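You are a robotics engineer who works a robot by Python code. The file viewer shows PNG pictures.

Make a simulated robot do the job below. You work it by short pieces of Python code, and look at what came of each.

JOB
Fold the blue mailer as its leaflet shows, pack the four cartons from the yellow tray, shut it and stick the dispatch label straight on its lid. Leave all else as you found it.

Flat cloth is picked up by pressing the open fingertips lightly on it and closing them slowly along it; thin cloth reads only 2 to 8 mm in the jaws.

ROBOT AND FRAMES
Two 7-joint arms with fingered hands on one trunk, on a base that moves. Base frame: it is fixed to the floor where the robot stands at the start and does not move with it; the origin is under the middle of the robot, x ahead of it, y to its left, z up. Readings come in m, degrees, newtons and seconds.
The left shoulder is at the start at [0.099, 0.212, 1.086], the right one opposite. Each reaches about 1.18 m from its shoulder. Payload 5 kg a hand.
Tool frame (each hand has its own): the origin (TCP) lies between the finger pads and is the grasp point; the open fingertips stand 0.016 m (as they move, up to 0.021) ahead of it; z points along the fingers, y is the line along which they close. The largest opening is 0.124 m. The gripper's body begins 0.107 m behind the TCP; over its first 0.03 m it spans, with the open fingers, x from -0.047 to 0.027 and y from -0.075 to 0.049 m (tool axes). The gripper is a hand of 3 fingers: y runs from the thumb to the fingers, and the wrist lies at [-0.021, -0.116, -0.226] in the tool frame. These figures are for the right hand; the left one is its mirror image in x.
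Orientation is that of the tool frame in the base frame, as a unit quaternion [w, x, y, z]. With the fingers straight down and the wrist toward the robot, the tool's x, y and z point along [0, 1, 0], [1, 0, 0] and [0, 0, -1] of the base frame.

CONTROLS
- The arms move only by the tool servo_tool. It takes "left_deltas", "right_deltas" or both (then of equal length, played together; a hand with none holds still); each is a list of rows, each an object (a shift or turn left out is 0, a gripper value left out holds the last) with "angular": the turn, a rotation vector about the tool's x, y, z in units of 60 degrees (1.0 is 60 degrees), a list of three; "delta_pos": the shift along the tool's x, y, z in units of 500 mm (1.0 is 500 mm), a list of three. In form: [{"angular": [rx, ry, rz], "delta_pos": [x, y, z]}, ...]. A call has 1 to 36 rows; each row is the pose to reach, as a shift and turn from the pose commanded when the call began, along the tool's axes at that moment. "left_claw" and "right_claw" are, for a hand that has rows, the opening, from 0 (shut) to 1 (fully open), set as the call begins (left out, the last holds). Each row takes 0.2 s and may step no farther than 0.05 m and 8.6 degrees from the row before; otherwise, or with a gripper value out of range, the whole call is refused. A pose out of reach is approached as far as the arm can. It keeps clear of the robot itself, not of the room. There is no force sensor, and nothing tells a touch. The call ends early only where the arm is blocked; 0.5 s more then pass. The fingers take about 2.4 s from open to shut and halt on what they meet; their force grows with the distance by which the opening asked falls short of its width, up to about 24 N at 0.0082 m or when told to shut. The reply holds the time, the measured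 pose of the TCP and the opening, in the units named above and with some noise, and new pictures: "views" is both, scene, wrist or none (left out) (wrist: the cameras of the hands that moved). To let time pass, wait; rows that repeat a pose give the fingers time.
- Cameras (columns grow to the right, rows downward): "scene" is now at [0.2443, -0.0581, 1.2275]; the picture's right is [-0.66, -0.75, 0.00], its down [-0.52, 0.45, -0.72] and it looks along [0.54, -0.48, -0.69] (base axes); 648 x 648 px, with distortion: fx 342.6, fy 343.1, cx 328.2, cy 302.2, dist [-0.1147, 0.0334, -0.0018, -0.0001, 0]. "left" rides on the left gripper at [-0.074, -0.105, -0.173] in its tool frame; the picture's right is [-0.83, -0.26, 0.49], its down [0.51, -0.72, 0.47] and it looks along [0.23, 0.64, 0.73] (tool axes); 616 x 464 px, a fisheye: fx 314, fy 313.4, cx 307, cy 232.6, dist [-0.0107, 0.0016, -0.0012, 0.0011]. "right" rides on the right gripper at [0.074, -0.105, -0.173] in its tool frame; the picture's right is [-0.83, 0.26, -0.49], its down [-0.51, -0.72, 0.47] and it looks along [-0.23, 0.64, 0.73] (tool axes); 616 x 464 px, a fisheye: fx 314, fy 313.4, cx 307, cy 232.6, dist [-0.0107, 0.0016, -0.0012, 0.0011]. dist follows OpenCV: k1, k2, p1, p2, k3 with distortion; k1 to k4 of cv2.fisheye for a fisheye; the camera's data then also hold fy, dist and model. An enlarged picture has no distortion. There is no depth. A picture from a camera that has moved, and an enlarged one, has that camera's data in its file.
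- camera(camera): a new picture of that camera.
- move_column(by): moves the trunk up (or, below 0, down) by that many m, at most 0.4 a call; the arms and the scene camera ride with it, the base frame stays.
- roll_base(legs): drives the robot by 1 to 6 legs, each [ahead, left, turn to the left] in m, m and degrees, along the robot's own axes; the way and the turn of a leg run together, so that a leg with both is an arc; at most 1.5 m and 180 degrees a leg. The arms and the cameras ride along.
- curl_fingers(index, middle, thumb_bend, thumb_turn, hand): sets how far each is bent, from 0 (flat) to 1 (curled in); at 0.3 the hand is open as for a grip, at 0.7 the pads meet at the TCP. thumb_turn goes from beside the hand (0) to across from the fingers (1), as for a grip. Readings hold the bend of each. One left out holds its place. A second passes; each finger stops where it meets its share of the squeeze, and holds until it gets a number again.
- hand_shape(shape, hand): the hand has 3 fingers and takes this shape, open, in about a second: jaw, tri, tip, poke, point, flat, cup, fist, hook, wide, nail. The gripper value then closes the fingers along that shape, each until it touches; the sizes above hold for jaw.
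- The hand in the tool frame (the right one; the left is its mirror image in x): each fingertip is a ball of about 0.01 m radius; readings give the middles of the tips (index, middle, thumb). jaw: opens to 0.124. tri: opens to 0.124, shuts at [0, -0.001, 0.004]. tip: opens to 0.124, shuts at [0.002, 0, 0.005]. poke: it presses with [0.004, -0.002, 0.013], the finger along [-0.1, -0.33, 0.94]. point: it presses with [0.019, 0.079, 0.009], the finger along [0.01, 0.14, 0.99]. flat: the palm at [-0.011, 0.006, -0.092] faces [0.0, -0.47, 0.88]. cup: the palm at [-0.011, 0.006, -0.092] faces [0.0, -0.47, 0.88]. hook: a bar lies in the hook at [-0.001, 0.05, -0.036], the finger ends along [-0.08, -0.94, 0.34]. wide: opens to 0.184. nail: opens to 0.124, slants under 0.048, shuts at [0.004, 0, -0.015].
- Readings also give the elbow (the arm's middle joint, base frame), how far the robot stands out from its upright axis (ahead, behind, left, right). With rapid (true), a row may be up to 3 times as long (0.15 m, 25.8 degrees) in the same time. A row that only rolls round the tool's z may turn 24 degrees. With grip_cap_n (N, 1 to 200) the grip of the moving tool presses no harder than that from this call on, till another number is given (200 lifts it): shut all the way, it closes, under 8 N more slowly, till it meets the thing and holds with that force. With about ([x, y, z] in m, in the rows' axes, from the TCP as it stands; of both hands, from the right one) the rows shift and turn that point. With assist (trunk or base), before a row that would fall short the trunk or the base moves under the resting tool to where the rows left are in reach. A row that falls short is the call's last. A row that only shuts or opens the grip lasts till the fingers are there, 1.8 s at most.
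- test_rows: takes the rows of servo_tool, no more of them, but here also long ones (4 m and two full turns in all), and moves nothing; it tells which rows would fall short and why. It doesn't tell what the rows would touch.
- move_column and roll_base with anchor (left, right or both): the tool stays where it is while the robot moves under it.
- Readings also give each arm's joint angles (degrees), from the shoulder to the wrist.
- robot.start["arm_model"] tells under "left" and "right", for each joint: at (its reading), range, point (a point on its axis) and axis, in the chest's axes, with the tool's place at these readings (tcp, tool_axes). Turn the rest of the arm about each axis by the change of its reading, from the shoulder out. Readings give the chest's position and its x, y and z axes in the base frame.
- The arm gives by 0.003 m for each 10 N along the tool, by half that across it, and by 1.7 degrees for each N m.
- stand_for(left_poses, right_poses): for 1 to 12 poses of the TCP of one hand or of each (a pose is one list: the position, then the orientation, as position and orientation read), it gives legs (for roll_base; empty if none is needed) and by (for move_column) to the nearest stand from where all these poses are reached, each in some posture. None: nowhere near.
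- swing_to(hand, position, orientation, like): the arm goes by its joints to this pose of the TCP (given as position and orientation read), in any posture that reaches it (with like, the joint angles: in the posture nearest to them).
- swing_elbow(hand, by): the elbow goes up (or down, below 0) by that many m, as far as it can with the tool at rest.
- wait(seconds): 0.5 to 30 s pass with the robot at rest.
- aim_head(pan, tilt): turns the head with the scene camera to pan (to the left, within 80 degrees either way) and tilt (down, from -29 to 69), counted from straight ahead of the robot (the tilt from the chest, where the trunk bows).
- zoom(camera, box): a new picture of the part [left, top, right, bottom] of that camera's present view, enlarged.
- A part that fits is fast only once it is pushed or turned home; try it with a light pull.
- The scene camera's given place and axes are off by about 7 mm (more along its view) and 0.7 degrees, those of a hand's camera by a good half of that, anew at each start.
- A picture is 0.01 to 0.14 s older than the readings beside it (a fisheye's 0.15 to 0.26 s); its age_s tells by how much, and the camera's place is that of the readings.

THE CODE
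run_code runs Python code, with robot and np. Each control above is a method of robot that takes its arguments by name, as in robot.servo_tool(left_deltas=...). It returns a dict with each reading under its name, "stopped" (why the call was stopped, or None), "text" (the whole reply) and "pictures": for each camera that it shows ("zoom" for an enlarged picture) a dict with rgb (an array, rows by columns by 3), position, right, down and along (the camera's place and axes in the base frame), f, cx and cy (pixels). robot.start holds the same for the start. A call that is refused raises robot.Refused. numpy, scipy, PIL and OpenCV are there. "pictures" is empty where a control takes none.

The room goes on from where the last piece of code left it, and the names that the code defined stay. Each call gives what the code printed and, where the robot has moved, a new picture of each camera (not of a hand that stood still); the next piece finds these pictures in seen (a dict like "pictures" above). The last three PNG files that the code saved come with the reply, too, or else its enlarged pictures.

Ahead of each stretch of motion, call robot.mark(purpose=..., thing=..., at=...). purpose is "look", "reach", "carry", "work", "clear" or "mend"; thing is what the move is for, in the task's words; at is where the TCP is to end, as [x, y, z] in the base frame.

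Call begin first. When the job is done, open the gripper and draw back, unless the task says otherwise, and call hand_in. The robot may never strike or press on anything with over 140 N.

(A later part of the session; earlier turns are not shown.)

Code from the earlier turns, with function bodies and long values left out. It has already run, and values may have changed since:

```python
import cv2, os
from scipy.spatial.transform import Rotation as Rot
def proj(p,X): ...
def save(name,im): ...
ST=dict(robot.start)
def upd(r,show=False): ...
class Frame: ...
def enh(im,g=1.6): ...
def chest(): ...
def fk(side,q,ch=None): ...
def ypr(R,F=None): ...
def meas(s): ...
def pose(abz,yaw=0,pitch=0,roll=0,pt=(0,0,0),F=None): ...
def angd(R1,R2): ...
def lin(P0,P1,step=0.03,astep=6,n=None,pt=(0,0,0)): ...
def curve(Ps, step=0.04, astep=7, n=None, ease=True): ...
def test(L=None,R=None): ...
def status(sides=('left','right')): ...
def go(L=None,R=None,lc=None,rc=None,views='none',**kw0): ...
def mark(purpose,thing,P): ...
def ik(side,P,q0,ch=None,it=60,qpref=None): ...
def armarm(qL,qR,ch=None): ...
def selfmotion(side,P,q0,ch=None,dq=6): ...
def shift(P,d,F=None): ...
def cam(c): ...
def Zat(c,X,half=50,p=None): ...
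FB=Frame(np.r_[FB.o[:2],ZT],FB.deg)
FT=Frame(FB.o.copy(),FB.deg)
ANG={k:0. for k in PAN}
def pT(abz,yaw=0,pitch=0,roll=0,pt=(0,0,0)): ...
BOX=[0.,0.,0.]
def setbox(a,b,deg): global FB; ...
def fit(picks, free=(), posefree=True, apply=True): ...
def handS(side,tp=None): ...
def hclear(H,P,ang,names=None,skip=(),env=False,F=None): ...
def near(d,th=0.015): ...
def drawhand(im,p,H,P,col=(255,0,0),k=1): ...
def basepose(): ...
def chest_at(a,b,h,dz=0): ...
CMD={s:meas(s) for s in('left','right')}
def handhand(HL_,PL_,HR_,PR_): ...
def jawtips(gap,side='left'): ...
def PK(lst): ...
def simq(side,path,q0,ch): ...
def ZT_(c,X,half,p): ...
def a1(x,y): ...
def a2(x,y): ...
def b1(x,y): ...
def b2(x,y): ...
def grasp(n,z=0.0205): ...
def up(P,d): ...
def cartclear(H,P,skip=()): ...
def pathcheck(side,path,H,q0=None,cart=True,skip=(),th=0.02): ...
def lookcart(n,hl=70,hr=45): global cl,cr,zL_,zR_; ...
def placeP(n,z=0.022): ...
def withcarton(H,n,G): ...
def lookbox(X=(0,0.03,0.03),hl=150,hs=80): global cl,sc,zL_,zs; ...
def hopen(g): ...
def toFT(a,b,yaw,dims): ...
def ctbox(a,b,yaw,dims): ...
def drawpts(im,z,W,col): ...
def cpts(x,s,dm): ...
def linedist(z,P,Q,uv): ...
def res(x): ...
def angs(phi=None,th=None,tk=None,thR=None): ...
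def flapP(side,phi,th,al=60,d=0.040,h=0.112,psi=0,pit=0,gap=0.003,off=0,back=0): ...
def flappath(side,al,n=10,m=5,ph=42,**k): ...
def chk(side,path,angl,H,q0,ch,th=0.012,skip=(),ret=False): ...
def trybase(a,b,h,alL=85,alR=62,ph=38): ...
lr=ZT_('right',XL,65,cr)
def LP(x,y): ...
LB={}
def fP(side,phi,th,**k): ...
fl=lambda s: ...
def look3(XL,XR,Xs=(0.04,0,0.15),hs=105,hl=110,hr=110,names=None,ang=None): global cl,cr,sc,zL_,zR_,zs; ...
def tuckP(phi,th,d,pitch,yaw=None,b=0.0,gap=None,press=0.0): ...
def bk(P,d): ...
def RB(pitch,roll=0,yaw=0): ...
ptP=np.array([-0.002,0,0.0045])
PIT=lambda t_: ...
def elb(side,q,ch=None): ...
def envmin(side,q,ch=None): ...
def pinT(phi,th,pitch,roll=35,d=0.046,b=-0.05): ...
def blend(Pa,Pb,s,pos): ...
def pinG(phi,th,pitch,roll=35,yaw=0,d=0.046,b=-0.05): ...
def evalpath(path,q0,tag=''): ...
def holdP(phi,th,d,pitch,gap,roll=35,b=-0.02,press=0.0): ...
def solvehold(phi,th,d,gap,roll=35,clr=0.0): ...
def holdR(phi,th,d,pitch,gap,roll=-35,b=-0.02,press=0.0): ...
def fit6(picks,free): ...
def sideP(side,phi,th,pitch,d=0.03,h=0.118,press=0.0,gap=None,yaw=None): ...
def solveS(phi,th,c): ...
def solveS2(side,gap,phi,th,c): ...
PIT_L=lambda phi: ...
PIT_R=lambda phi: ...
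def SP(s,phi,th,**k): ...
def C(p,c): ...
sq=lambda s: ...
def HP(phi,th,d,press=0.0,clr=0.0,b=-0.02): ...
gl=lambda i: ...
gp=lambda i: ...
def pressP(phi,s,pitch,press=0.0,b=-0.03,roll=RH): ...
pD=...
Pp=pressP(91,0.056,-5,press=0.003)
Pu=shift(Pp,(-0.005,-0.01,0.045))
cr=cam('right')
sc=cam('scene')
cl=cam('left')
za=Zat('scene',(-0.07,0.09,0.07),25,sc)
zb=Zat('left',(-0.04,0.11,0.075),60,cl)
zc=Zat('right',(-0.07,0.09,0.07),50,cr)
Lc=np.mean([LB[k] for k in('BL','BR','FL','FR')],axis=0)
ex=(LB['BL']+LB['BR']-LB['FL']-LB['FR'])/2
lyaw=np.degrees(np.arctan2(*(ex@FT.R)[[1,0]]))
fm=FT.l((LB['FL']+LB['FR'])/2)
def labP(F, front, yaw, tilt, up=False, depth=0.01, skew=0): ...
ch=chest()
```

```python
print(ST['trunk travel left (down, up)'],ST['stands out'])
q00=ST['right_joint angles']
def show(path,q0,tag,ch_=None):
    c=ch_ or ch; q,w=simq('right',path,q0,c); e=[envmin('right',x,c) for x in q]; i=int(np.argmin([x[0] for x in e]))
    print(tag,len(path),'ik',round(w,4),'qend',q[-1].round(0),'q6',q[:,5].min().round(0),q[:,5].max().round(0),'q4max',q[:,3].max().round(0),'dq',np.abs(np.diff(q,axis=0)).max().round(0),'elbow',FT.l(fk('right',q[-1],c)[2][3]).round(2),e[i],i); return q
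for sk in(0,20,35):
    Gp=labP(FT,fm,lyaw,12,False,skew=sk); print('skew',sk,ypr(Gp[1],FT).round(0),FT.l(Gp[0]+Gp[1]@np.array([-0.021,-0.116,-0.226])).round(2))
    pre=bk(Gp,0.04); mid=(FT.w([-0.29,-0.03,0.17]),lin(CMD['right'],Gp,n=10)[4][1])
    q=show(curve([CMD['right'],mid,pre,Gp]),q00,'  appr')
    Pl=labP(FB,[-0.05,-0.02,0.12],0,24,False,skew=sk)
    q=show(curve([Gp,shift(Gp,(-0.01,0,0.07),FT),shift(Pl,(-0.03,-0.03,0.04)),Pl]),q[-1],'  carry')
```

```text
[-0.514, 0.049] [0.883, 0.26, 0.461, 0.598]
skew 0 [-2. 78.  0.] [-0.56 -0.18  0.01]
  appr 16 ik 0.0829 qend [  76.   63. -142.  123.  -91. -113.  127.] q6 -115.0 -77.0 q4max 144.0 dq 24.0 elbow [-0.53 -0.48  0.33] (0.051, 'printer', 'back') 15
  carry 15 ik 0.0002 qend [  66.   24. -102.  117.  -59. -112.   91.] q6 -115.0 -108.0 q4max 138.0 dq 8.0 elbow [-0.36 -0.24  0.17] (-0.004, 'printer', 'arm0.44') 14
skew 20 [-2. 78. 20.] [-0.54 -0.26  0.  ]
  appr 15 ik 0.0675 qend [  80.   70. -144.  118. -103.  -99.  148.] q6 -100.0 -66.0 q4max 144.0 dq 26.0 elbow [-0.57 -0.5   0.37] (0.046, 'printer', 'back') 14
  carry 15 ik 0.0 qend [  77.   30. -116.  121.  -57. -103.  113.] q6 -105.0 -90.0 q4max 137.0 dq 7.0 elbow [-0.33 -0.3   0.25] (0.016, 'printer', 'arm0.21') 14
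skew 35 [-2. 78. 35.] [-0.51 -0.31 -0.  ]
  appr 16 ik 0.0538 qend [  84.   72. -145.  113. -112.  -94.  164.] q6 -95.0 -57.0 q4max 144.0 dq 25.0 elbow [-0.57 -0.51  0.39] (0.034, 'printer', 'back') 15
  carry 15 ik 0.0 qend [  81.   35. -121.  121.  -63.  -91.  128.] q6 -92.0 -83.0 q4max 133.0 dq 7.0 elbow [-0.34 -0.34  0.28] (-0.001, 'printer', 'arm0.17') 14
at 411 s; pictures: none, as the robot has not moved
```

```python
bp0=basepose(); print(bp0)
def viaB(bt,P,q0):
    q=np.array(q0,float)
    for s_ in np.linspace(0,1,6)[1:]: q,_=ik('right',P,q,chest_at(*(bp0+(np.array(bt)-bp0)*s_)))
    return q
for bt in([-0.89,0.165,-6],[-0.87,0.05,0]):
    c=chest_at(*bt); print('BASE',bt)
    P0=fk('right',q00,c)[:2]; print('ride',FT.l(P0[0]).round(2))
    for sk in(0,-20,-35):
        Gp=labP(FT,fm,lyaw,10,True,skew=sk); print(' upside skew',sk,FT.l(Gp[0]+Gp[1]@np.array([-0.021,-0.116,-0.226])).round(2))
        pre=bk(Gp,0.04); mid=pT([-0.34,-0.06,0.16],95,-15,-55)
        q=show(curve([P0,mid,pre,Gp]),q00,'    appr',c)
        Pl=labP(FB,[-0.05,-0.02,0.12],0,24,True,skew=sk)
        q=show(curve([Gp,shift(Gp,(-0.01,0,0.07),FT),shift(Pl,(-0.03,-0.03,0.04)),Pl]),q[-1],'    carry',c)
    for sk in(0,20):
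        Gp=labP(FT,fm,lyaw,12,False,skew=sk); print(' natural skew',sk)
        pre=bk(Gp,0.04)
        q=show(curve([P0,pre,Gp]),q00,'    appr',c)
        Pl=labP(FB,[-0.05,-0.02,0.12],0,24,False,skew=sk)
        q=show(curve([Gp,shift(Gp,(-0.01,0,0.07),FT),shift(Pl,(-0.03,-0.03,0.04)),Pl]),q[-1],'    carry',c)
```

```text
[-0.6895  0.1654 -5.88  ]
BASE [-0.89, 0.165, -6]
ride [-0.34  0.14  0.14]
 upside skew 0 [-0.52 -0.14  0.23]
    appr 38 ik 0.0002 qend [ 120.   56. -146.  131.    8.  -56.  -69.] q6 -74.0 -27.0 q4max 138.0 dq 8.0 elbow [-0.63 -0.46  0.51] (0.051, 'printer', 'back') 37
    carry 15 ik 0.0 qend [ 117.    9. -123.   94.   66.  -63.  -74.] q6 -66.0 -56.0 q4max 137.0 dq 6.0 elbow [-0.41 -0.15  0.54] (0.061, 'printer', 'back') 0
 upside skew -20 [-0.51 -0.22  0.23]
    appr 39 ik 0.0002 qend [ 120.   68. -144.  127.    8.  -30.  -93.] q6 -74.0 -25.0 q4max 137.0 dq 8.0 elbow [-0.72 -0.51  0.49] (0.048, 'printer', 'back') 38
    carry 15 ik 0.0001 qend [ 118.   19. -124.  101.   58.  -47.  -84.] q6 -50.0 -31.0 q4max 134.0 dq 8.0 elbow [-0.43 -0.22  0.54] (0.058, 'printer', 'back') 0
 upside skew -35 [-0.49 -0.28  0.22]
    appr 40 ik 0.0002 qend [ 117.   74. -138.  121.   41.  -13. -138.] q6 -74.0 -12.0 q4max 137.0 dq 13.0 elbow [-0.76 -0.52  0.48] (0.037, 'printer', 'back') 39
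    carry 15 ik 0.0001 qend [ 112.   27. -118.  102.   58.  -37. -103.] q6 -40.0 -14.0 q4max 129.0 dq 10.0 elbow [-0.46 -0.29  0.5 ] (0.047, 'printer', 'back') 0
 natural skew 0
    appr 16 ik 0.0 qend [ 56.  62. -95. 111. -84. -83. 133.] q6 -85.0 -71.0 q4max 142.0 dq 11.0 elbow [-0.76 -0.47  0.28] (0.051, 'printer', 'back') 15
    carry 15 ik 0.0 qend [ 65.  19. -84.  94. -54. -88.  96.] q6 -90.0 -81.0 q4max 123.0 dq 6.0 elbow [-0.54 -0.2   0.17] (0.045, 'table', 'arm0.00') 14
 natural skew 20
    appr 15 ik 0.0001 qend [  49.   66.  -84.  105. -101.  -69.  158.] q6 -72.0 -47.0 q4max 140.0 dq 15.0 elbow [-0.8  -0.48  0.29] (0.046, 'printer', 'back') 14
    carry 15 ik 0.0 qend [ 59.  26. -77.  99. -62. -65. 109.] q6 -68.0 -62.0 q4max 120.0 dq 7.0 elbow [-0.6  -0.26  0.15] (0.039, 'table', 'arm0.00') 14
BASE [-0.87, 0.05, 0]
ride [-0.32  0.08  0.14]
 upside skew 0 [-0.52 -0.14  0.23]
    appr 37 ik 0.0056 qend [ 117.   44. -146.  137.   10.  -72.  -54.] q6 -76.0 -45.0 q4max 144.0 dq 6.0 elbow [-0.47 -0.48  0.51] (0.051, 'printer', 'back') 36
    carry 15 ik 0.0 qend [ 115.    5. -120.   91.   67.  -69.  -68.] q6 -74.0 -69.0 q4max 144.0 dq 7.0 elbow [-0.35 -0.17  0.52] (0.061, 'printer', 'back') 0
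 upside skew -20 [-0.51 -0.22  0.23]
    appr 38 ik 0.0006 qend [ 116.   61. -145.  136.   -0.  -48.  -76.] q6 -75.0 -44.0 q4max 144.0 dq 6.0 elbow [-0.58 -0.57  0.49] (0.048, 'printer', 'back') 37
    carry 15 ik 0.0 qend [ 117.   13. -123.  100.   57.  -52.  -75.] q6 -58.0 -48.0 q4max 143.0 dq 7.0 elbow [-0.36 -0.24  0.54] (0.058, 'printer', 'back') 0
 upside skew -35 [-0.49 -0.28  0.22]
    appr 39 ik 0.0002 qend [ 117.   69. -143.  132.    4.  -27.  -95.] q6 -75.0 -26.0 q4max 144.0 dq 9.0 elbow [-0.64 -0.6   0.48] (0.037, 'printer', 'back') 38
    carry 15 ik 0.0001 qend [ 116.   20. -123.  104.   52.  -40.  -84.] q6 -45.0 -27.0 q4max 139.0 dq 9.0 elbow [-0.38 -0.3   0.53] (0.047, 'printer', 'back') 0
 natural skew 0
    appr 16 ik 0.0041 qend [  61.   56. -107.  117.  -80.  -97.  120.] q6 -99.0 -77.0 q4max 144.0 dq 10.0 elbow [-0.63 -0.54  0.26] (0.051, 'printer', 'back') 15
    carry 15 ik 0.0002 qend [ 68.  12. -89.  91. -51. -99.  95.] q6 -103.0 -96.0 q4max 128.0 dq 6.0 elbow [-0.47 -0.23  0.18] (0.045, 'table', 'arm0.00') 14
 natural skew 20
    appr 15 ik 0.0 qend [ 50.  63. -91. 114. -95. -77. 142.] q6 -79.0 -60.0 q4max 143.0 dq 13.0 elbow [-0.7  -0.57  0.27] (0.046, 'printer', 'back') 14
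    carry 15 ik 0.0 qend [ 60.  21. -80.  97. -60. -76. 105.] q6 -78.0 -74.0 q4max 126.0 dq 6.0 elbow [-0.52 -0.3   0.15] (0.037, 'printer', 'arm0.17') 14
at 411 s; pictures: none, as the robot has not moved
```

```python
look3((0.0,0.08,0.07),(-0.05,0.02,0.07),Xs=(-0.02,0.02,0.06),names=['base','front','back','lid','spL','spR'],hs=75,hl=200,hr=160)
GC=0.10; tpC=jawtips(GC,'right'); HC=handS('right',tpC)
def frontP(A,z,pitch=27,roll=22,b=-0.02): R=RB(pitch,roll); return (FB.w([A,b,z])-R@tpC[2],R)
Pf0=frontP(-0.106,0.05); Pf1=frontP(-0.0885,0.05)
p1=curve([CMD['right'],frontP(-0.115,0.10,12,26),Pf0,Pf1],step=0.03,astep=7)
print([(lambda d:(round(min(v[0] for v in d.values())*1000),min(d.items(),key=lambda kv:kv[1][0])[0],min(d.values())[1]))(hclear(HC,P,ANG)) for P in p1])
q=show(p1,ST['right_joint angles'],'front')
BT=np.array([-0.045,0.125,-6.0]); B0=np.array(BOX,float)
def carryP(P,s):
    b=B0+(BT-B0)*s; F0_=Frame(FT.w([B0[0],B0[1],0]),FT.deg+B0[2]); F1_=Frame(FT.w([b[0],b[1],0]),FT.deg+b[2])
    return (F1_.w(F0_.l(P[0])),F1_.R@F0_.R.T@P[1])
ss=[0.1,0.28,0.5,0.72,0.9,1.0]
p2R=[carryP(Pf1,s_) for s_ in ss]; p2L=[carryP(CMD['left'],s_) for s_ in ss]
q=show(p2R,q[-1],'shift'); qL=chk('left',p2L,ANG,handS('left'),ST['left_joint angles'],ch,th=-1); armarm(qL,q,ch); print(handhand(handS('left'),CMD['left'],HC,Pf1))
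```

```text
[(38, 'lid', 'midT'), (36, 'lid', 'midT'), (33, 'front', 'thbT'), (20, 'front', 'thbT'), (16, 'front', 'thbT'), (12, 'front', 'thbT'), (-5, 'front', 'thbT')]
front 7 ik 0.0 qend [ 73.  37. -96. 129. -15. -85. 112.] q6 -87.0 -77.0 q4max 133.0 dq 9.0 elbow [-0.37 -0.34  0.25] (0.066, 'printer', 'arm0.17') 5
shift 6 ik 0.0001 qend [ 77.  46. -97. 127. -13. -65. 111.] q6 -83.0 -65.0 q4max 129.0 dq 4.0 elbow [-0.4 -0.4  0.3] (0.066, 'printer', 'arm0.17') 0
left 6 rows ik 0.0001 q0 [ 90.  25. -89.  65. -60.  73. 121.] qend [ 90.  25. -88.  64. -60.  68. 126.] |q6| 68.0 73.0 |q5| 60.0 |q7| 126.0 dq 1.0 
     {}
arm-arm (np.float64(0.126), 'back', 'back', 5)
(0.063, 'idx0', 'mid2')
at 411 s; pictures: a.png
```

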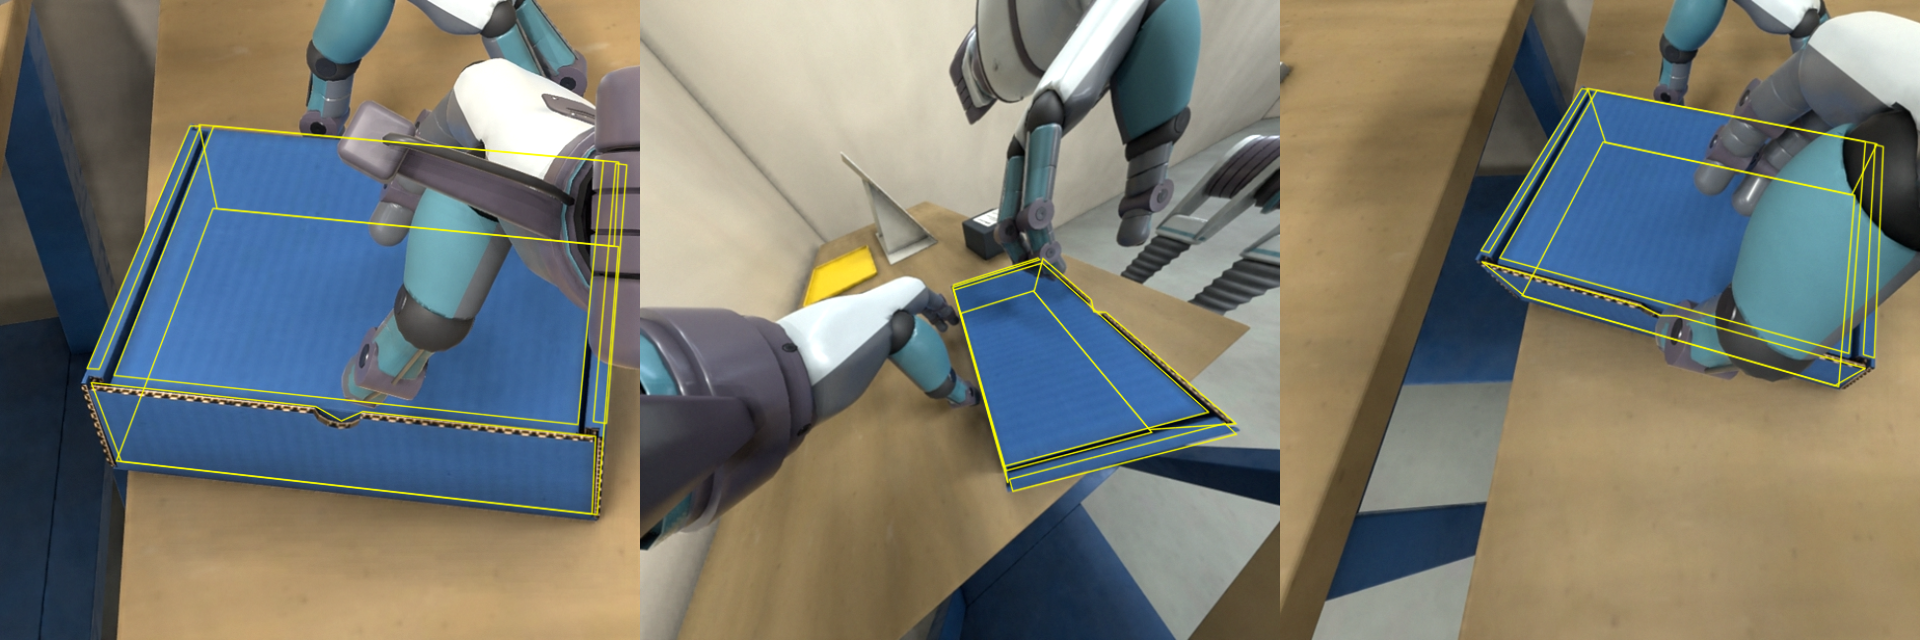

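```python
Pf0=frontP(-0.103,0.049); Pf1=frontP(-0.0885,0.048)
p1=curve([CMD['right'],frontP(-0.115,0.10,12,26),Pf0],step=0.03,astep=7)+lin(Pf0,Pf1,n=2)
p2R=[carryP(Pf1,s_) for s_ in ss]; p2L=[carryP(CMD['left'],s_) for s_ in ss]
mark('mend','blue mailer',p2R[-1])
r=go(R=p1,rc=GC/0.184); status(('right',)); print(envmin('right',ST['right_joint angles']))
r=go(L=p2L,R=p2R)
setbox(*BT); status()
look3((0.0,0.08,0.07),(-0.05,0.02,0.07),Xs=(-0.02,0.02,0.06),names=['base','front','back','lid','spL','spR'],hs=75,hl=200,hr=170)
```

```text
right tcp [-0.0363 -0.0207  0.0799] ypr [ 0.  26.6 22. ] err mm [-0.5  0.8  0.9] deg 0.4 gap 0.103 wide [0.37, 0.38, 0.37, 0.98]
    tips [[0.0086, 0.0598, 0.0061], [-0.0162, 0.0598, 0.0059], [0.0012, -0.0645, 0.003]] -> [[0.0183, -0.0104, 0.1045], [0.0224, -0.0335, 0.0963], [-0.0929, -0.0185, 0.049]]
    q [73.1, 37.4, -95.5, 128.7, -14.6, -84.8, 112.1] elbow [-0.15 -0.56  0.25]
(0.066, 'printer', 'arm0.17')
left tcp [ 0.0956 -0.0129  0.0454] ypr [-86.3  -0.1 -18.1] err mm [ 2.4 -0.5  0.4] deg 0.2 gap 0.1015 jaw [0.38, 0.38, 0.37, 0.99]
    tips [[-0.0094, 0.0594, 0.0048], [0.0166, 0.0596, 0.0045], [0.0009, -0.0609, 0.0037]] -> [[0.089, -0.0729, 0.0437], [0.1138, -0.0714, 0.0359], [0.0913, 0.0479, 0.0417]]
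    q [90.2, 24.6, -88.1, 62.9, -60.5, 68.0, 126.5] elbow [-0.18  0.35  0.35]
right tcp [-0.0368 -0.0201  0.0789] ypr [ 0.1 27.  22. ] err mm [-0.9  1.4 -0.1] deg 0.1 gap 0.1028 wide [0.37, 0.38, 0.37, 0.98]
    tips [[0.0086, 0.0598, 0.0061], [-0.0162, 0.0598, 0.0059], [0.0009, -0.0613, 0.0039]] -> [[0.0176, -0.0097, 0.1039], [0.0217, -0.0328, 0.0958], [-0.0899, -0.0178, 0.0481]]
    q [77.0, 45.2, -96.6, 126.4, -13.1, -65.1, 110.6] elbow [-0.29 -0.55  0.29]
at 415 s; pictures: scene, right, left, a.png
```

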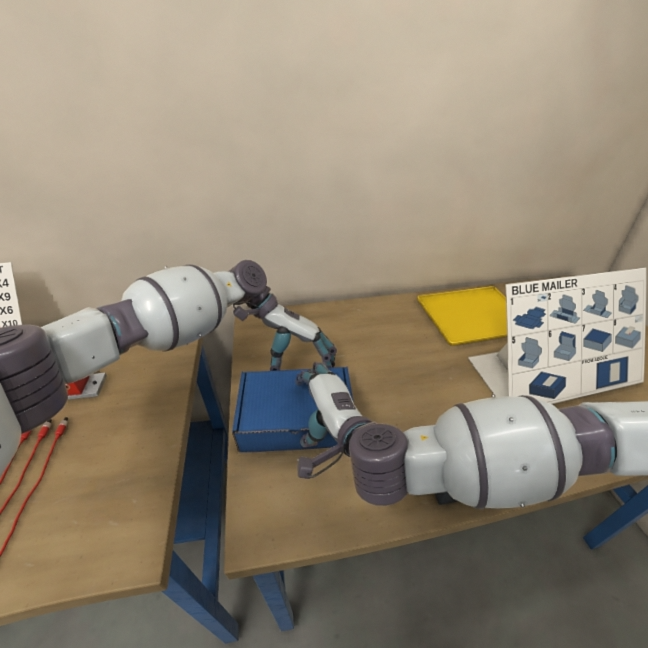

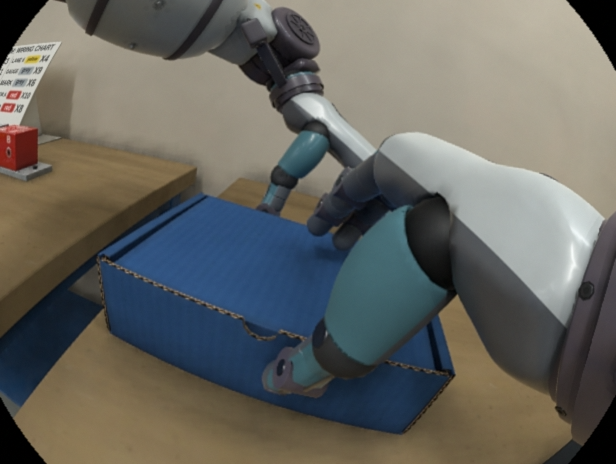

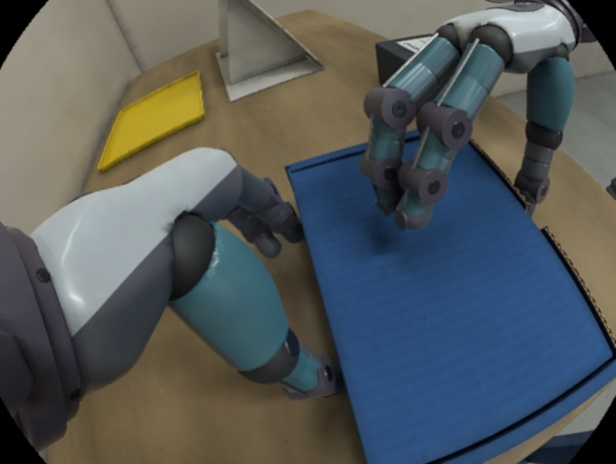

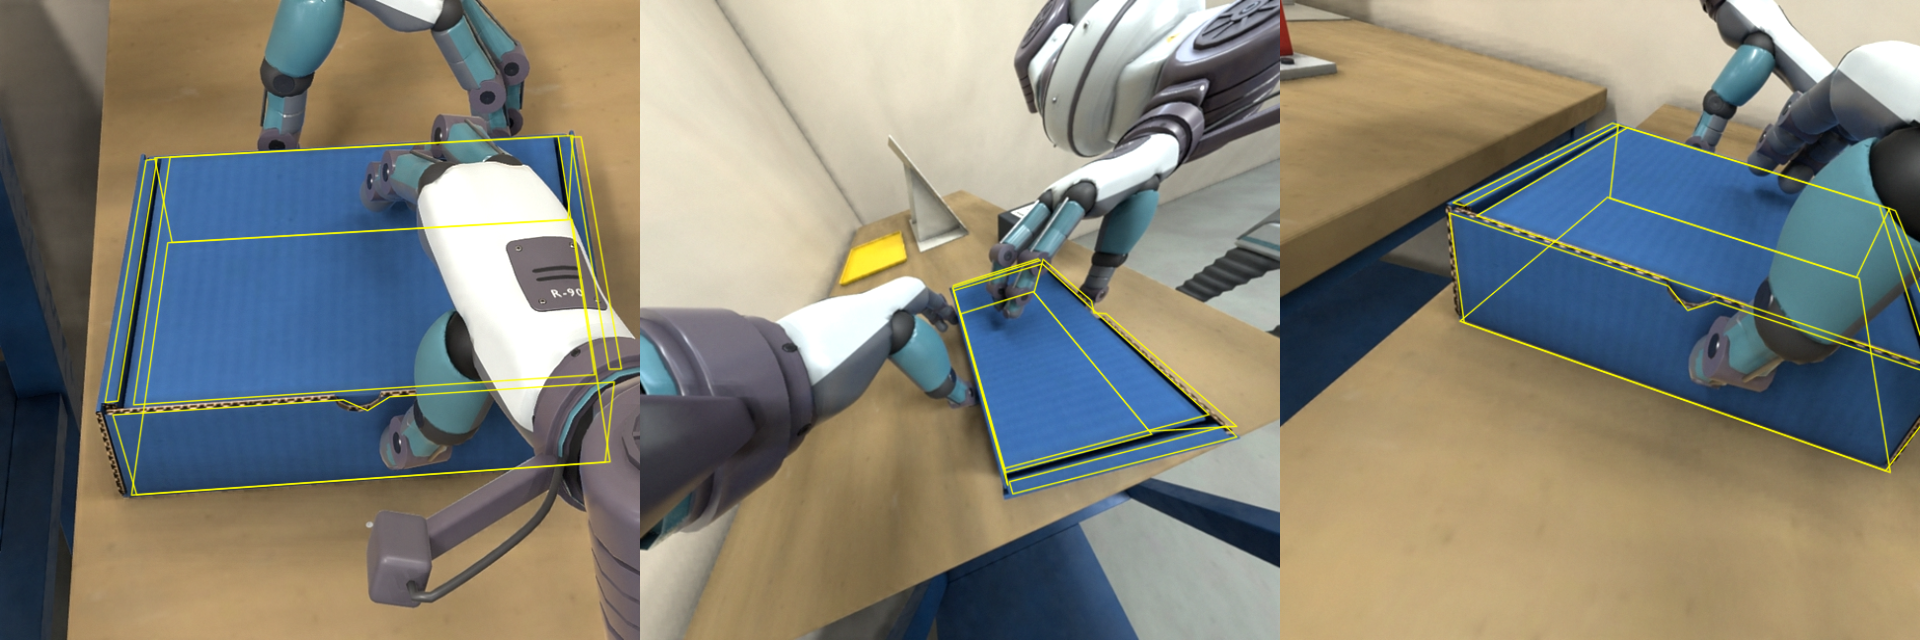

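```python
GP=0.028; tP=jawtips(GP,'left'); ptPin=(tP[0]+tP[2])/2
def pinP(A,z,b=-0.02,roll=8,yaw=-80): return pose([A,b,z],yaw,0,roll,pt=ptPin)
print(FB.l(tP@pinP(0.048,0.087)[1].T+pinP(0.048,0.087)[0]).round(4))
hovP=pinP(0.085,0.15,roll=0)
CR=CMD['right']; CL=CMD['left']
pR=curve([CR,shift(CR,(-0.016,0,0.008)),shift(CR,(-0.06,0,0.05))],n=6)
pL=curve([CL,shift(CL,(0.014,0,0.012)),blend(CL,hovP,0.5,[0.112,-0.015,0.11]),hovP],n=6)
print([min(v[0] for v in hclear(handS('left'),P,ANG).values()) for P in pL],[handhand(handS('left'),a,handS('right'),b)[0] for a,b in zip(pL,pR)])
q=show(pR,ST['right_joint angles'],'back'); qL=chk('left',pL,ANG,handS('left'),ST['left_joint angles'],ch,th=-1)
bp0=basepose(); h=np.radians(bp0[2]); bt=bp0+[-0.2*np.cos(h),-0.2*np.sin(h),0]
for s_ in(0.25,0.5,0.75,1): print(envmin('right',q[-1],chest_at(*(bp0+(bt-bp0)*s_))))
qq=viaL=qL[-1]
for s_ in np.linspace(0,1,6)[1:]: qq,er=ik('left',hovP,qq,chest_at(*(bp0+(bt-bp0)*s_)))
print(qq.round(0),er)
```

```text
[[ 0.0484 -0.0446  0.0859]
 [ 0.0714 -0.041   0.089 ]
 [ 0.0476  0.0046  0.0881]]
[0.0112, 0.0146, 0.0233, 0.0381, 0.0513, 0.0633] [0.085, 0.097, 0.107, 0.115, 0.116, 0.11]
back 6 ik 0.0002 qend [ 78.  47. -96. 137. -11. -73. 108.] q6 -73.0 -66.0 q4max 137.0 dq 2.0 elbow [-0.4  -0.41  0.3 ] (0.081, 'printer', 'arm0.17') 0
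left 6 rows ik 0.0 q0 [ 91.  24. -88.  61. -60.  70. 126.] qend [100.  35. -91.  88. -76.  52. 146.] |q6| 52.0 70.0 |q5| 76.0 |q7| 146.0 dq 6.0 
     {}
(0.13, 'printer', 'arm0.17')
(0.154, 'printer', 'arm0.17')
(0.179, 'table', 'back')
(0.183, 'table', 'back')
[ 99.   8. -84.  30. -64.  68. 113.] 2.9291716565821383e-05
at 415 s; pictures: none, as the robot has not moved
```

```python
SK=15
for back in(0.14,0.17):
    bt=bp0+[-back*np.cos(h),-back*np.sin(h),0]; c=chest_at(*bt); print('BACK',back)
    P0=fk('right',q[-1],c)[:2]
    Gp=labP(FT,fm,lyaw,12,False,skew=SK); pre=bk(Gp,0.045)
    pa=curve([P0,(FT.w([-0.36,-0.03,0.12]),lin(P0,Gp,n=10)[4][1]),(FT.w([-0.385,-0.16,0.09]),lin(P0,Gp,n=10)[8][1]),pre,Gp])
    q1=show(pa,q[-1],'  appr',c)
    Pl=labP(FB,[-0.05,-0.02,0.12],0,23,False,skew=SK)
    q2=show(curve([Gp,shift(Gp,(-0.005,0,0.07),FT),shift(Pl,(-0.03,-0.03,0.04)),Pl]),q1[-1],'  carry',c)
    qq=qL[-1]
    for s_ in np.linspace(0,1,6)[1:]: qq,er=ik('left',hovP,qq,chest_at(*(bp0+(bt-bp0)*s_)))
    q3=chk('left',lin(hovP,pinP(0.048,0.085))+lin(pinP(0.048,0.085),pinP(-0.04,0.085)),ANG,handS('left',tP),qq,c,th=-1); armarm(q3[:3],q2[-1:],c)
    print(handhand(handS('left',tP),pinP(0.048,0.087),handS('right',jawtips(0.0,'right')),Pl),near(hclear(handS('right',jawtips(0.0,'right')),Pl,ANG,env=True),0.05))
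```

```text
BACK 0.14
  appr 12 ik 0.0 qend [  60.   70. -105.  111.  -96.  -81.  151.] q6 -83.0 -68.0 q4max 141.0 dq 11.0 elbow [-0.73 -0.48  0.33] (0.048, 'printer', 'back') 11
  carry 14 ik 0.0 qend [ 71.  37. -94. 105. -59. -69. 120.] q6 -80.0 -69.0 q4max 124.0 dq 5.0 elbow [-0.52 -0.32  0.24] (0.02, 'printer', 'arm0.17') 13
left 6 rows ik 0.0 q0 [ 98.  23. -88.  61. -70.  57. 128.] qend [ 98.  35. -96.  89. -85.  43. 146.] |q6| 43.0 57.0 |q5| 85.0 |q7| 146.0 dq 7.0 
     {}
arm-arm (np.float64(0.1), 'back', 'back', 2)
(0.053, 'palm', 'mid2') {'front': (0.0176, 'thb2'), 'lid': (0.0192, 'thb2'), 'tuck': (0.0192, 'thb2'), 'table': (0.0332, 'wrist')}
BACK 0.17
  appr 11 ik 0.0001 qend [  61.   68. -103.  109.  -95.  -79.  152.] q6 -81.0 -65.0 q4max 139.0 dq 12.0 elbow [-0.75 -0.48  0.32] (0.048, 'printer', 'back') 10
  carry 14 ik 0.0 qend [ 72.  35. -93. 101. -59. -67. 122.] q6 -77.0 -67.0 q4max 121.0 dq 5.0 elbow [-0.54 -0.31  0.24] (0.028, 'printer', 'arm0.17') 13
left 6 rows ik 0.0 q0 [ 98.  19. -87.  52. -68.  59. 123.] qend [ 97.  32. -95.  83. -82.  44. 141.] |q6| 44.0 59.0 |q5| 82.0 |q7| 141.0 dq 7.0 
     {}
arm-arm (np.float64(0.1), 'back', 'back', 2)
(0.053, 'palm', 'mid2') {'front': (0.0176, 'thb2'), 'lid': (0.0192, 'thb2'), 'tuck': (0.0192, 'thb2'), 'table': (0.0332, 'wrist')}
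at 415 s; pictures: none, as the robot has not moved
```

```python
mark('clear','blue mailer',pR[-1])
r=go(L=pL,R=pR,lc=GP/0.124,rc=0.03/0.184)
Gp=labP(FT,fm,lyaw,12,False,skew=0)
mark('reach','dispatch label',Gp)
r=upd(robot.roll_base(legs=[[-0.18,0.0,0.0]],anchor='left')); print(r.get('stopped'))
for s in('left','right'): CMD[s]=meas(s)
print(basepose()); status(); ch=chest()
look3((0.0,0.0,0.07),(0.0,0.0,0.07),Xs=(-0.0,0.0,0.06),names=['base','front','back','lid','spL','spR'],hs=62,hl=170,hr=110)
```

```text
None
[-0.8697  0.1847 -5.68  ]
left tcp [ 0.0921 -0.0195  0.1529] ypr [-80.2   0.   -0.1] err mm [0. 0. 0.] deg 0.0 gap 0.028 jaw [0.61, 0.61, 0.61, 1.0]
    tips [[-0.0079, 0.0227, 0.005], [0.0153, 0.0224, 0.0034], [0.0001, -0.0243, 0.0024]] -> [[0.0882, -0.0432, 0.1479], [0.111, -0.0389, 0.1495], [0.0881, 0.0045, 0.1505]]
    q [98.7, 12.9, -84.0, 39.1, -66.0, 66.4, 117.5] elbow [-0.32  0.26  0.41]
right tcp [-0.2736 -0.0192  0.1286] ypr [ 0.  27.  21.9] err mm [0. 0. 0.] deg 0.0 gap 0.0296 wide [0.6, 0.61, 0.61, 1.0]
    tips [[0.0093, 0.0251, 0.0049], [-0.0152, 0.024, 0.0049], [0.0003, -0.0265, 0.0039]] -> [[-0.2508, -0.0087, 0.139], [-0.2476, -0.0315, 0.1304], [-0.2956, -0.0175, 0.1135]]
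    q [78.4, 46.9, -97.0, 137.0, -11.3, -73.6, 108.6] elbow [-0.48 -0.56  0.31]
at 421 s; pictures: scene, right, left, a.png
```

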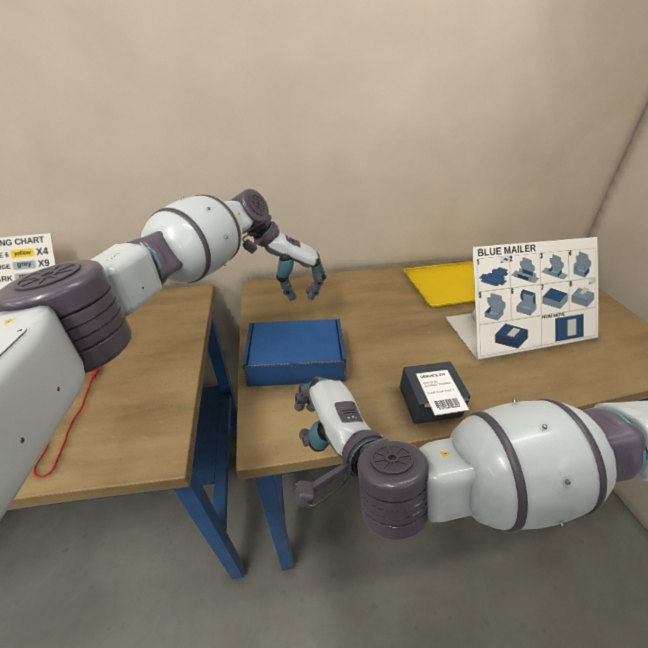

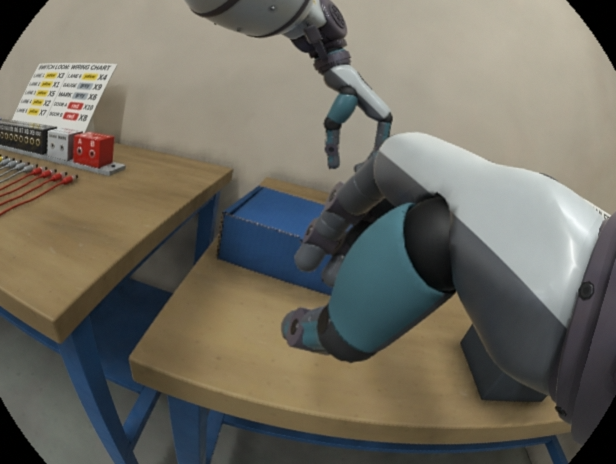

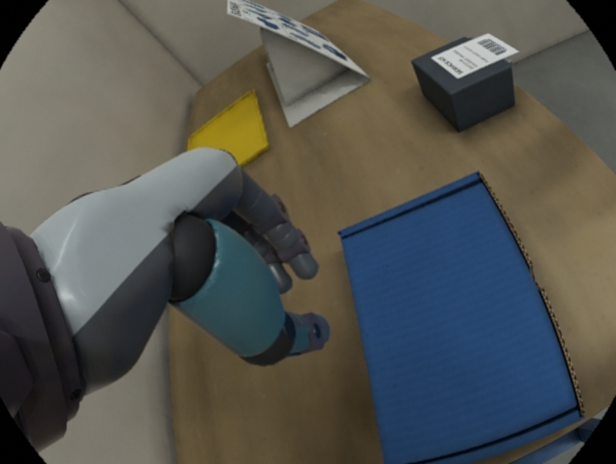

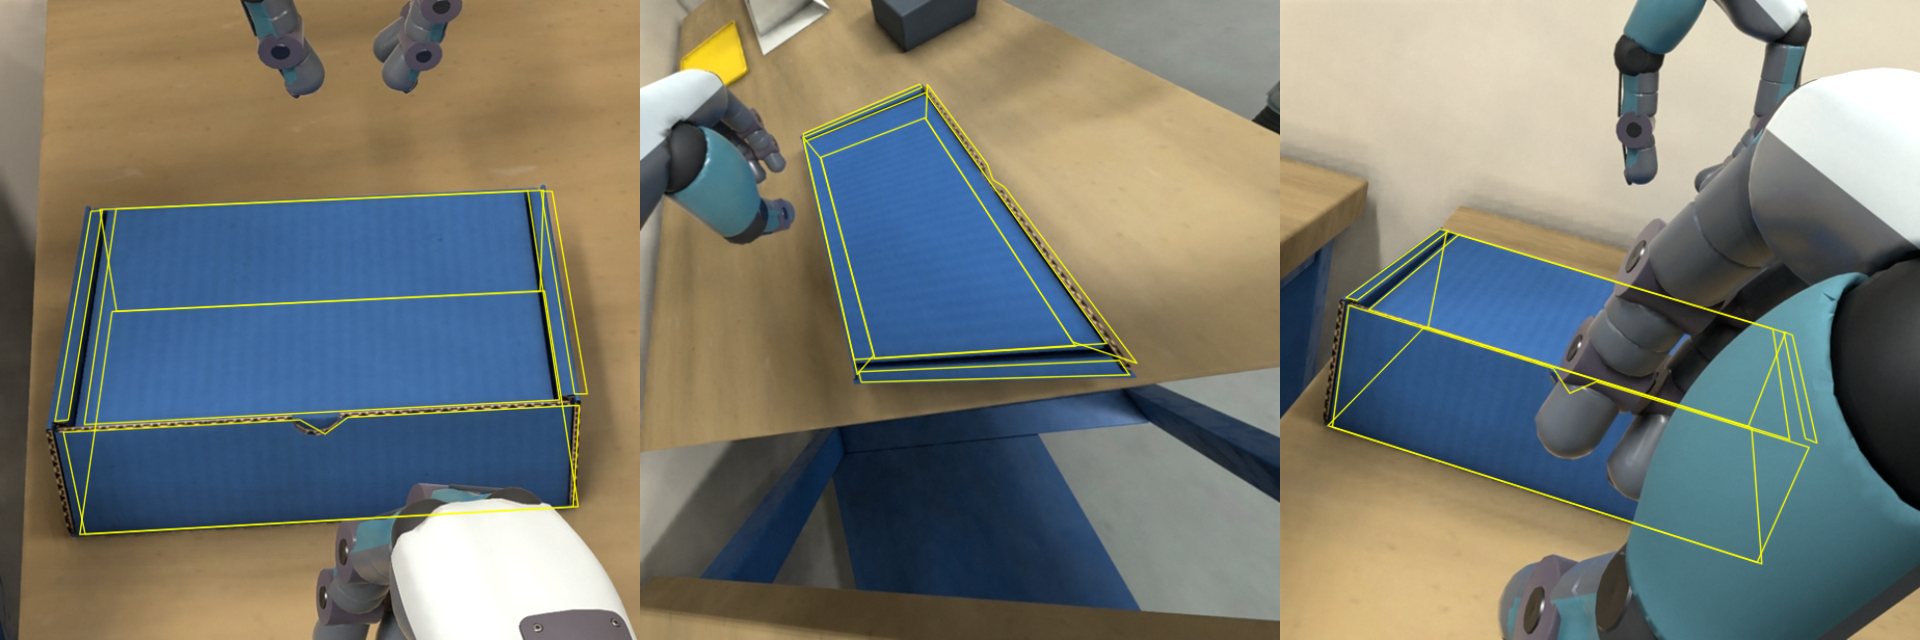

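```python
picks=PK([('front',(-0.1525,0.118),0,59,430),('front',(-0.1525,-0.118),0,573,403),('front',(-0.079,0.118),0,79,532),('front',(-0.079,-0.118),0,572,505),('front',(-0.142,0),0,320,432),('lid',(0.1525,0.1095),-0.0015,109,208),('lid',(0.1525,-0.1095),-0.0015,526,189),
 ('lid',(0.1525,0.1095),-0.0015,855,359),('lid',(0.307,0.1095),-0.0015,1107,343),('front',(-0.1525,-0.118),0,926,87),('front',(-0.1525,0.118),0,1134,365),('lid',(0.1525,-0.1095),-0.0015,805,141),('front',(-0.1525,0.118),0,1347,304),('front',(-0.079,0.118),0,1331,424)])
s=fit(picks,free=('front',))
ls=ZT_('scene',(-0.27,-0.168,0.075),42,sc); ll=ZT_('left',(-0.27,-0.168,0.075),62,cl)
def drawlab(z,W,col=(255,0,0),g=1.2):
    im=np.ascontiguousarray(enh(z['rgb'],g)); uv=proj(z,np.array(W))
    for a,b in zip(uv,np.roll(uv,1,0)): cv2.line(im,tuple((a*16).astype(int).tolist()),tuple((b*16).astype(int).tolist()),col,1,cv2.LINE_AA,4)
    return im
LW=[LB[k] for k in('BL','BR','FR','FL')]
save('a.png',np.hstack([drawlab(ls,LW)[:616],drawlab(ll,LW)]))
Gp=labP(FT,fm,lyaw,12,False,depth=0.011); pre=bk(Gp,0.04); P0=CMD['right']
pa=curve([P0,(FT.w([-0.365,-0.02,0.115]),lin(P0,Gp,n=10)[4][1]),(FT.w([-0.378,-0.14,0.09]),lin(P0,Gp,n=10)[8][1]),pre])
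q1=show(pa+[Gp],ST['right_joint angles'],'appr'); chk('right',pa,ANG,handS('right'),ST['right_joint angles'],ch,th=0.04)
Pl=labP(FB,[-0.05,-0.02,0.12],0,23,False,depth=0.011)
pc=curve([Gp,shift(Gp,(-0.005,0,0.07),FT),shift(Pl,(-0.03,-0.03,0.04)),Pl]); q2=show(pc,q1[-1],'carry')
r=test(R=pa+[Gp]+pc)
```

```text
pose [-0.0455  0.1265 -6.0852] {'front': 89.0} res mm [0.6 1.1 1.7 1.8 0.6 2.1 0.4 1.9 1.7 1.8 0.6 1.7 0.6 1.6]
appr 11 ik 0.0 qend [  63.   64. -106.  112.  -83.  -88.  135.] q6 -90.0 -75.0 q4max 140.0 dq 10.0 elbow [-0.73 -0.46  0.3 ] (0.05, 'printer', 'back') 10
right 10 rows ik 0.0 q0 [ 77.  50. -98. 139. -18. -75. 109.] qend [  61.   67. -107.  116.  -85.  -90.  133.] |q6| 75.0 90.0 |q5| 85.0 |q7| 133.0 dq 10.0 
     {'printer': (0.0192, 'thbT', 9)}
carry 14 ik 0.0 qend [ 73.  29. -95.  99. -51. -81. 108.] q6 -87.0 -81.0 q4max 123.0 dq 6.0 elbow [-0.51 -0.27  0.23] (0.034, 'table', 'arm0.00') 13
every row is in reach
right fingertips at the last pose, as now bent (base frame): [[0.819, -0.226, 0.989], [0.812, -0.249, 0.988], [0.797, -0.228, 0.942]]
at 421 s; pictures: scene, a.png
```

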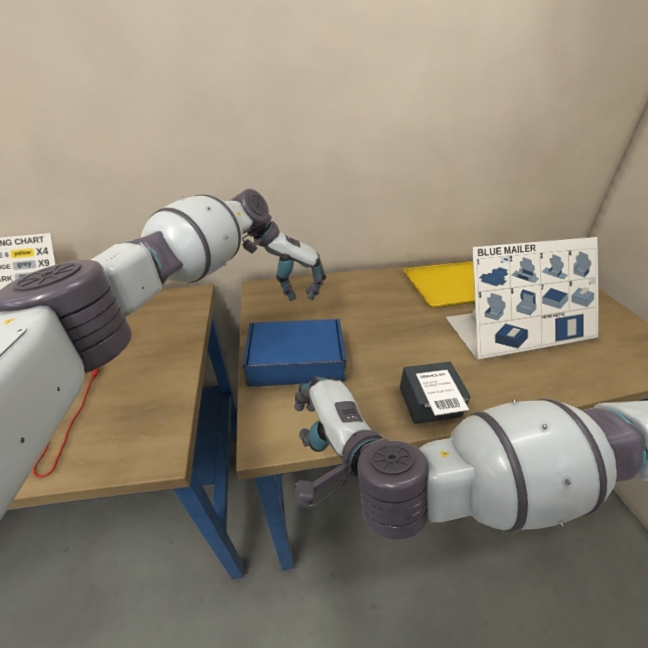

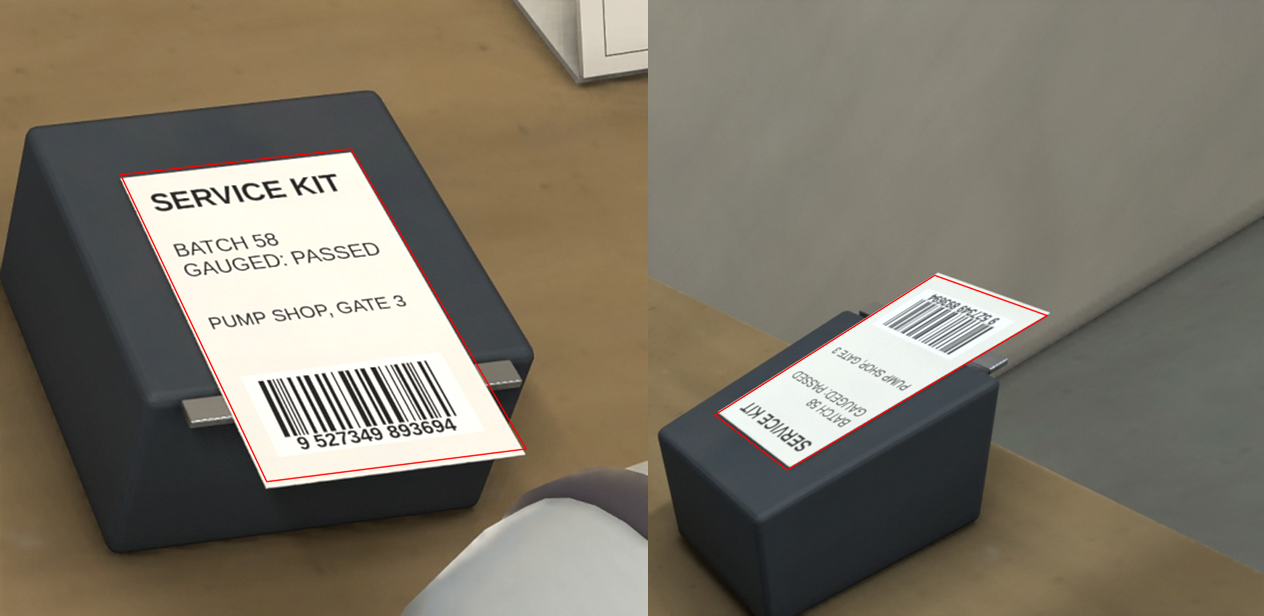

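```python
mark('reach','dispatch label',Gp)
r=go(R=pa); status(('right',))
def looklab(LW,hs=45,hl=70,hr=110):
    global sc,cl,cr,ls,ll,lr
    sc=cam('scene'); cl=cam('left'); cr=cam('right'); X=FB.l(np.mean(LW,axis=0))
    ls=Zat('scene',X,hs,sc); ll=Zat('left',X,hl,cl); lr=Zat('right',X,hr,cr); ims=[]
    for z in(ls,ll,lr):
        im=drawlab(z,LW); drawhand(im,z,(list('abc'),np.array(ST['right_fingertips']),np.array([.0095,.0095,.011])),meas('right'),col=(0,0,255)); ims.append(cv2.resize(im,(640,640)))
    save('a.png',np.hstack(ims))
looklab(LW)
```

```text
right tcp [-0.276  -0.3221  0.0818] ypr [ 5.3 78.1 -1. ] err mm [-0.5 -0.6  0. ] deg 0.3 gap 0.0296 wide [0.6, 0.61, 0.61, 1.0]
    tips [[0.0093, 0.0251, 0.0049], [-0.0152, 0.024, 0.0049], [0.0003, -0.0265, 0.0039]] -> [[-0.2668, -0.312, 0.1053], [-0.2652, -0.3365, 0.1043], [-0.2777, -0.322, 0.0551]]
    q [61.0, 66.7, -107.0, 116.1, -85.6, -90.2, 133.3] elbow [-0.64 -0.67  0.31]
at 424 s; pictures: scene, right, a.png
```

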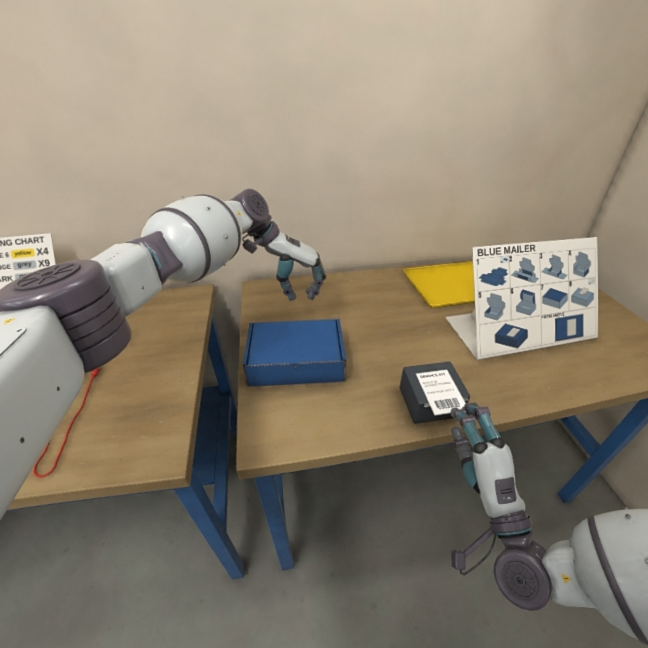

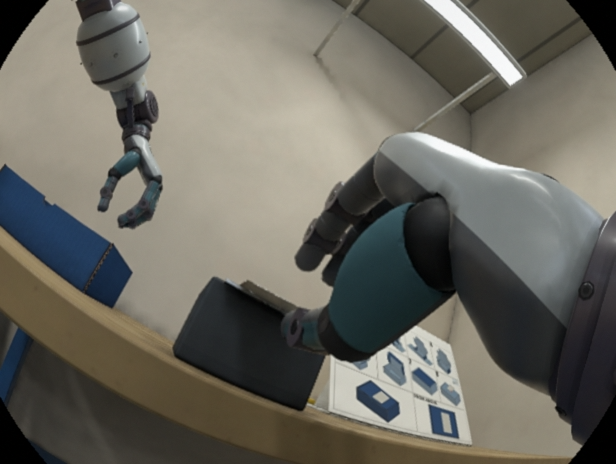

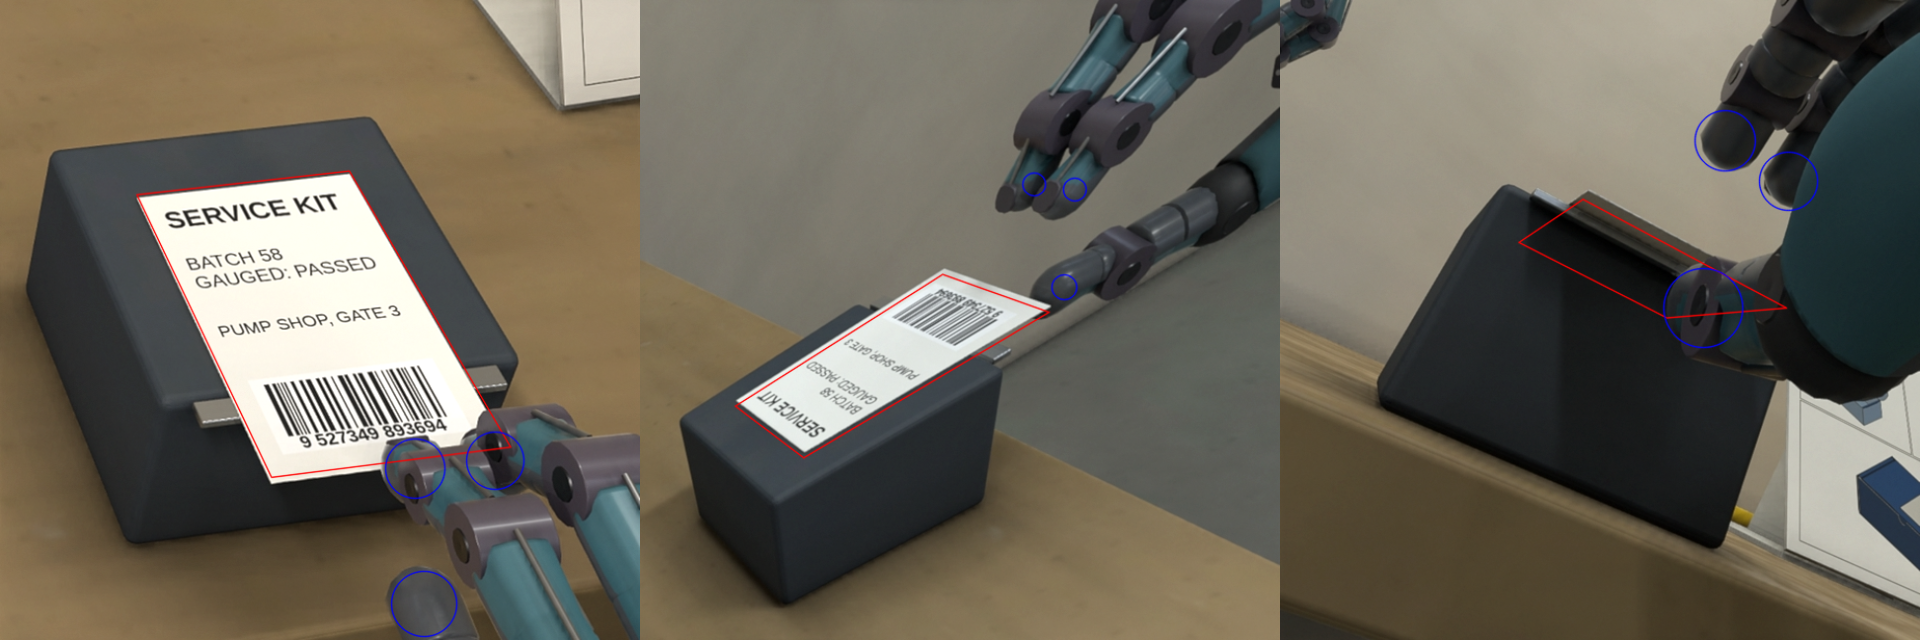

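```python
fm2=fm+np.array([-0.0012,0,0.0008])
Gp=labP(FT,fm2,lyaw,12,False,depth=0.011)
r=go(R=lin(CMD['right'],Gp,n=3),rc=0.02/0.184)
r=go(R=[Gp],rc=0,grip_cap_n=14)
r=go(R=[Gp])
status(('right',)); looklab(LW)
```

```text
right tcp [-0.2382 -0.3187  0.0742] ypr [ 5.3 77.9 -1.2] err mm [-0.5  0.2 -0. ] deg 0.3 gap 0.0015 wide [0.7, 0.7, 0.71, 1.0]
    tips [[0.008, 0.0092, 0.0036], [-0.0162, 0.0099, 0.0047], [-0.0002, -0.007, 0.0021]] -> [[-0.2333, -0.3103, 0.0824], [-0.2303, -0.3343, 0.083], [-0.2375, -0.3189, 0.0669]]
    q [63.1, 64.1, -106.2, 112.3, -83.2, -88.3, 134.7] elbow [-0.62 -0.66  0.3 ]
at 427 s; pictures: scene, right, a.png
```

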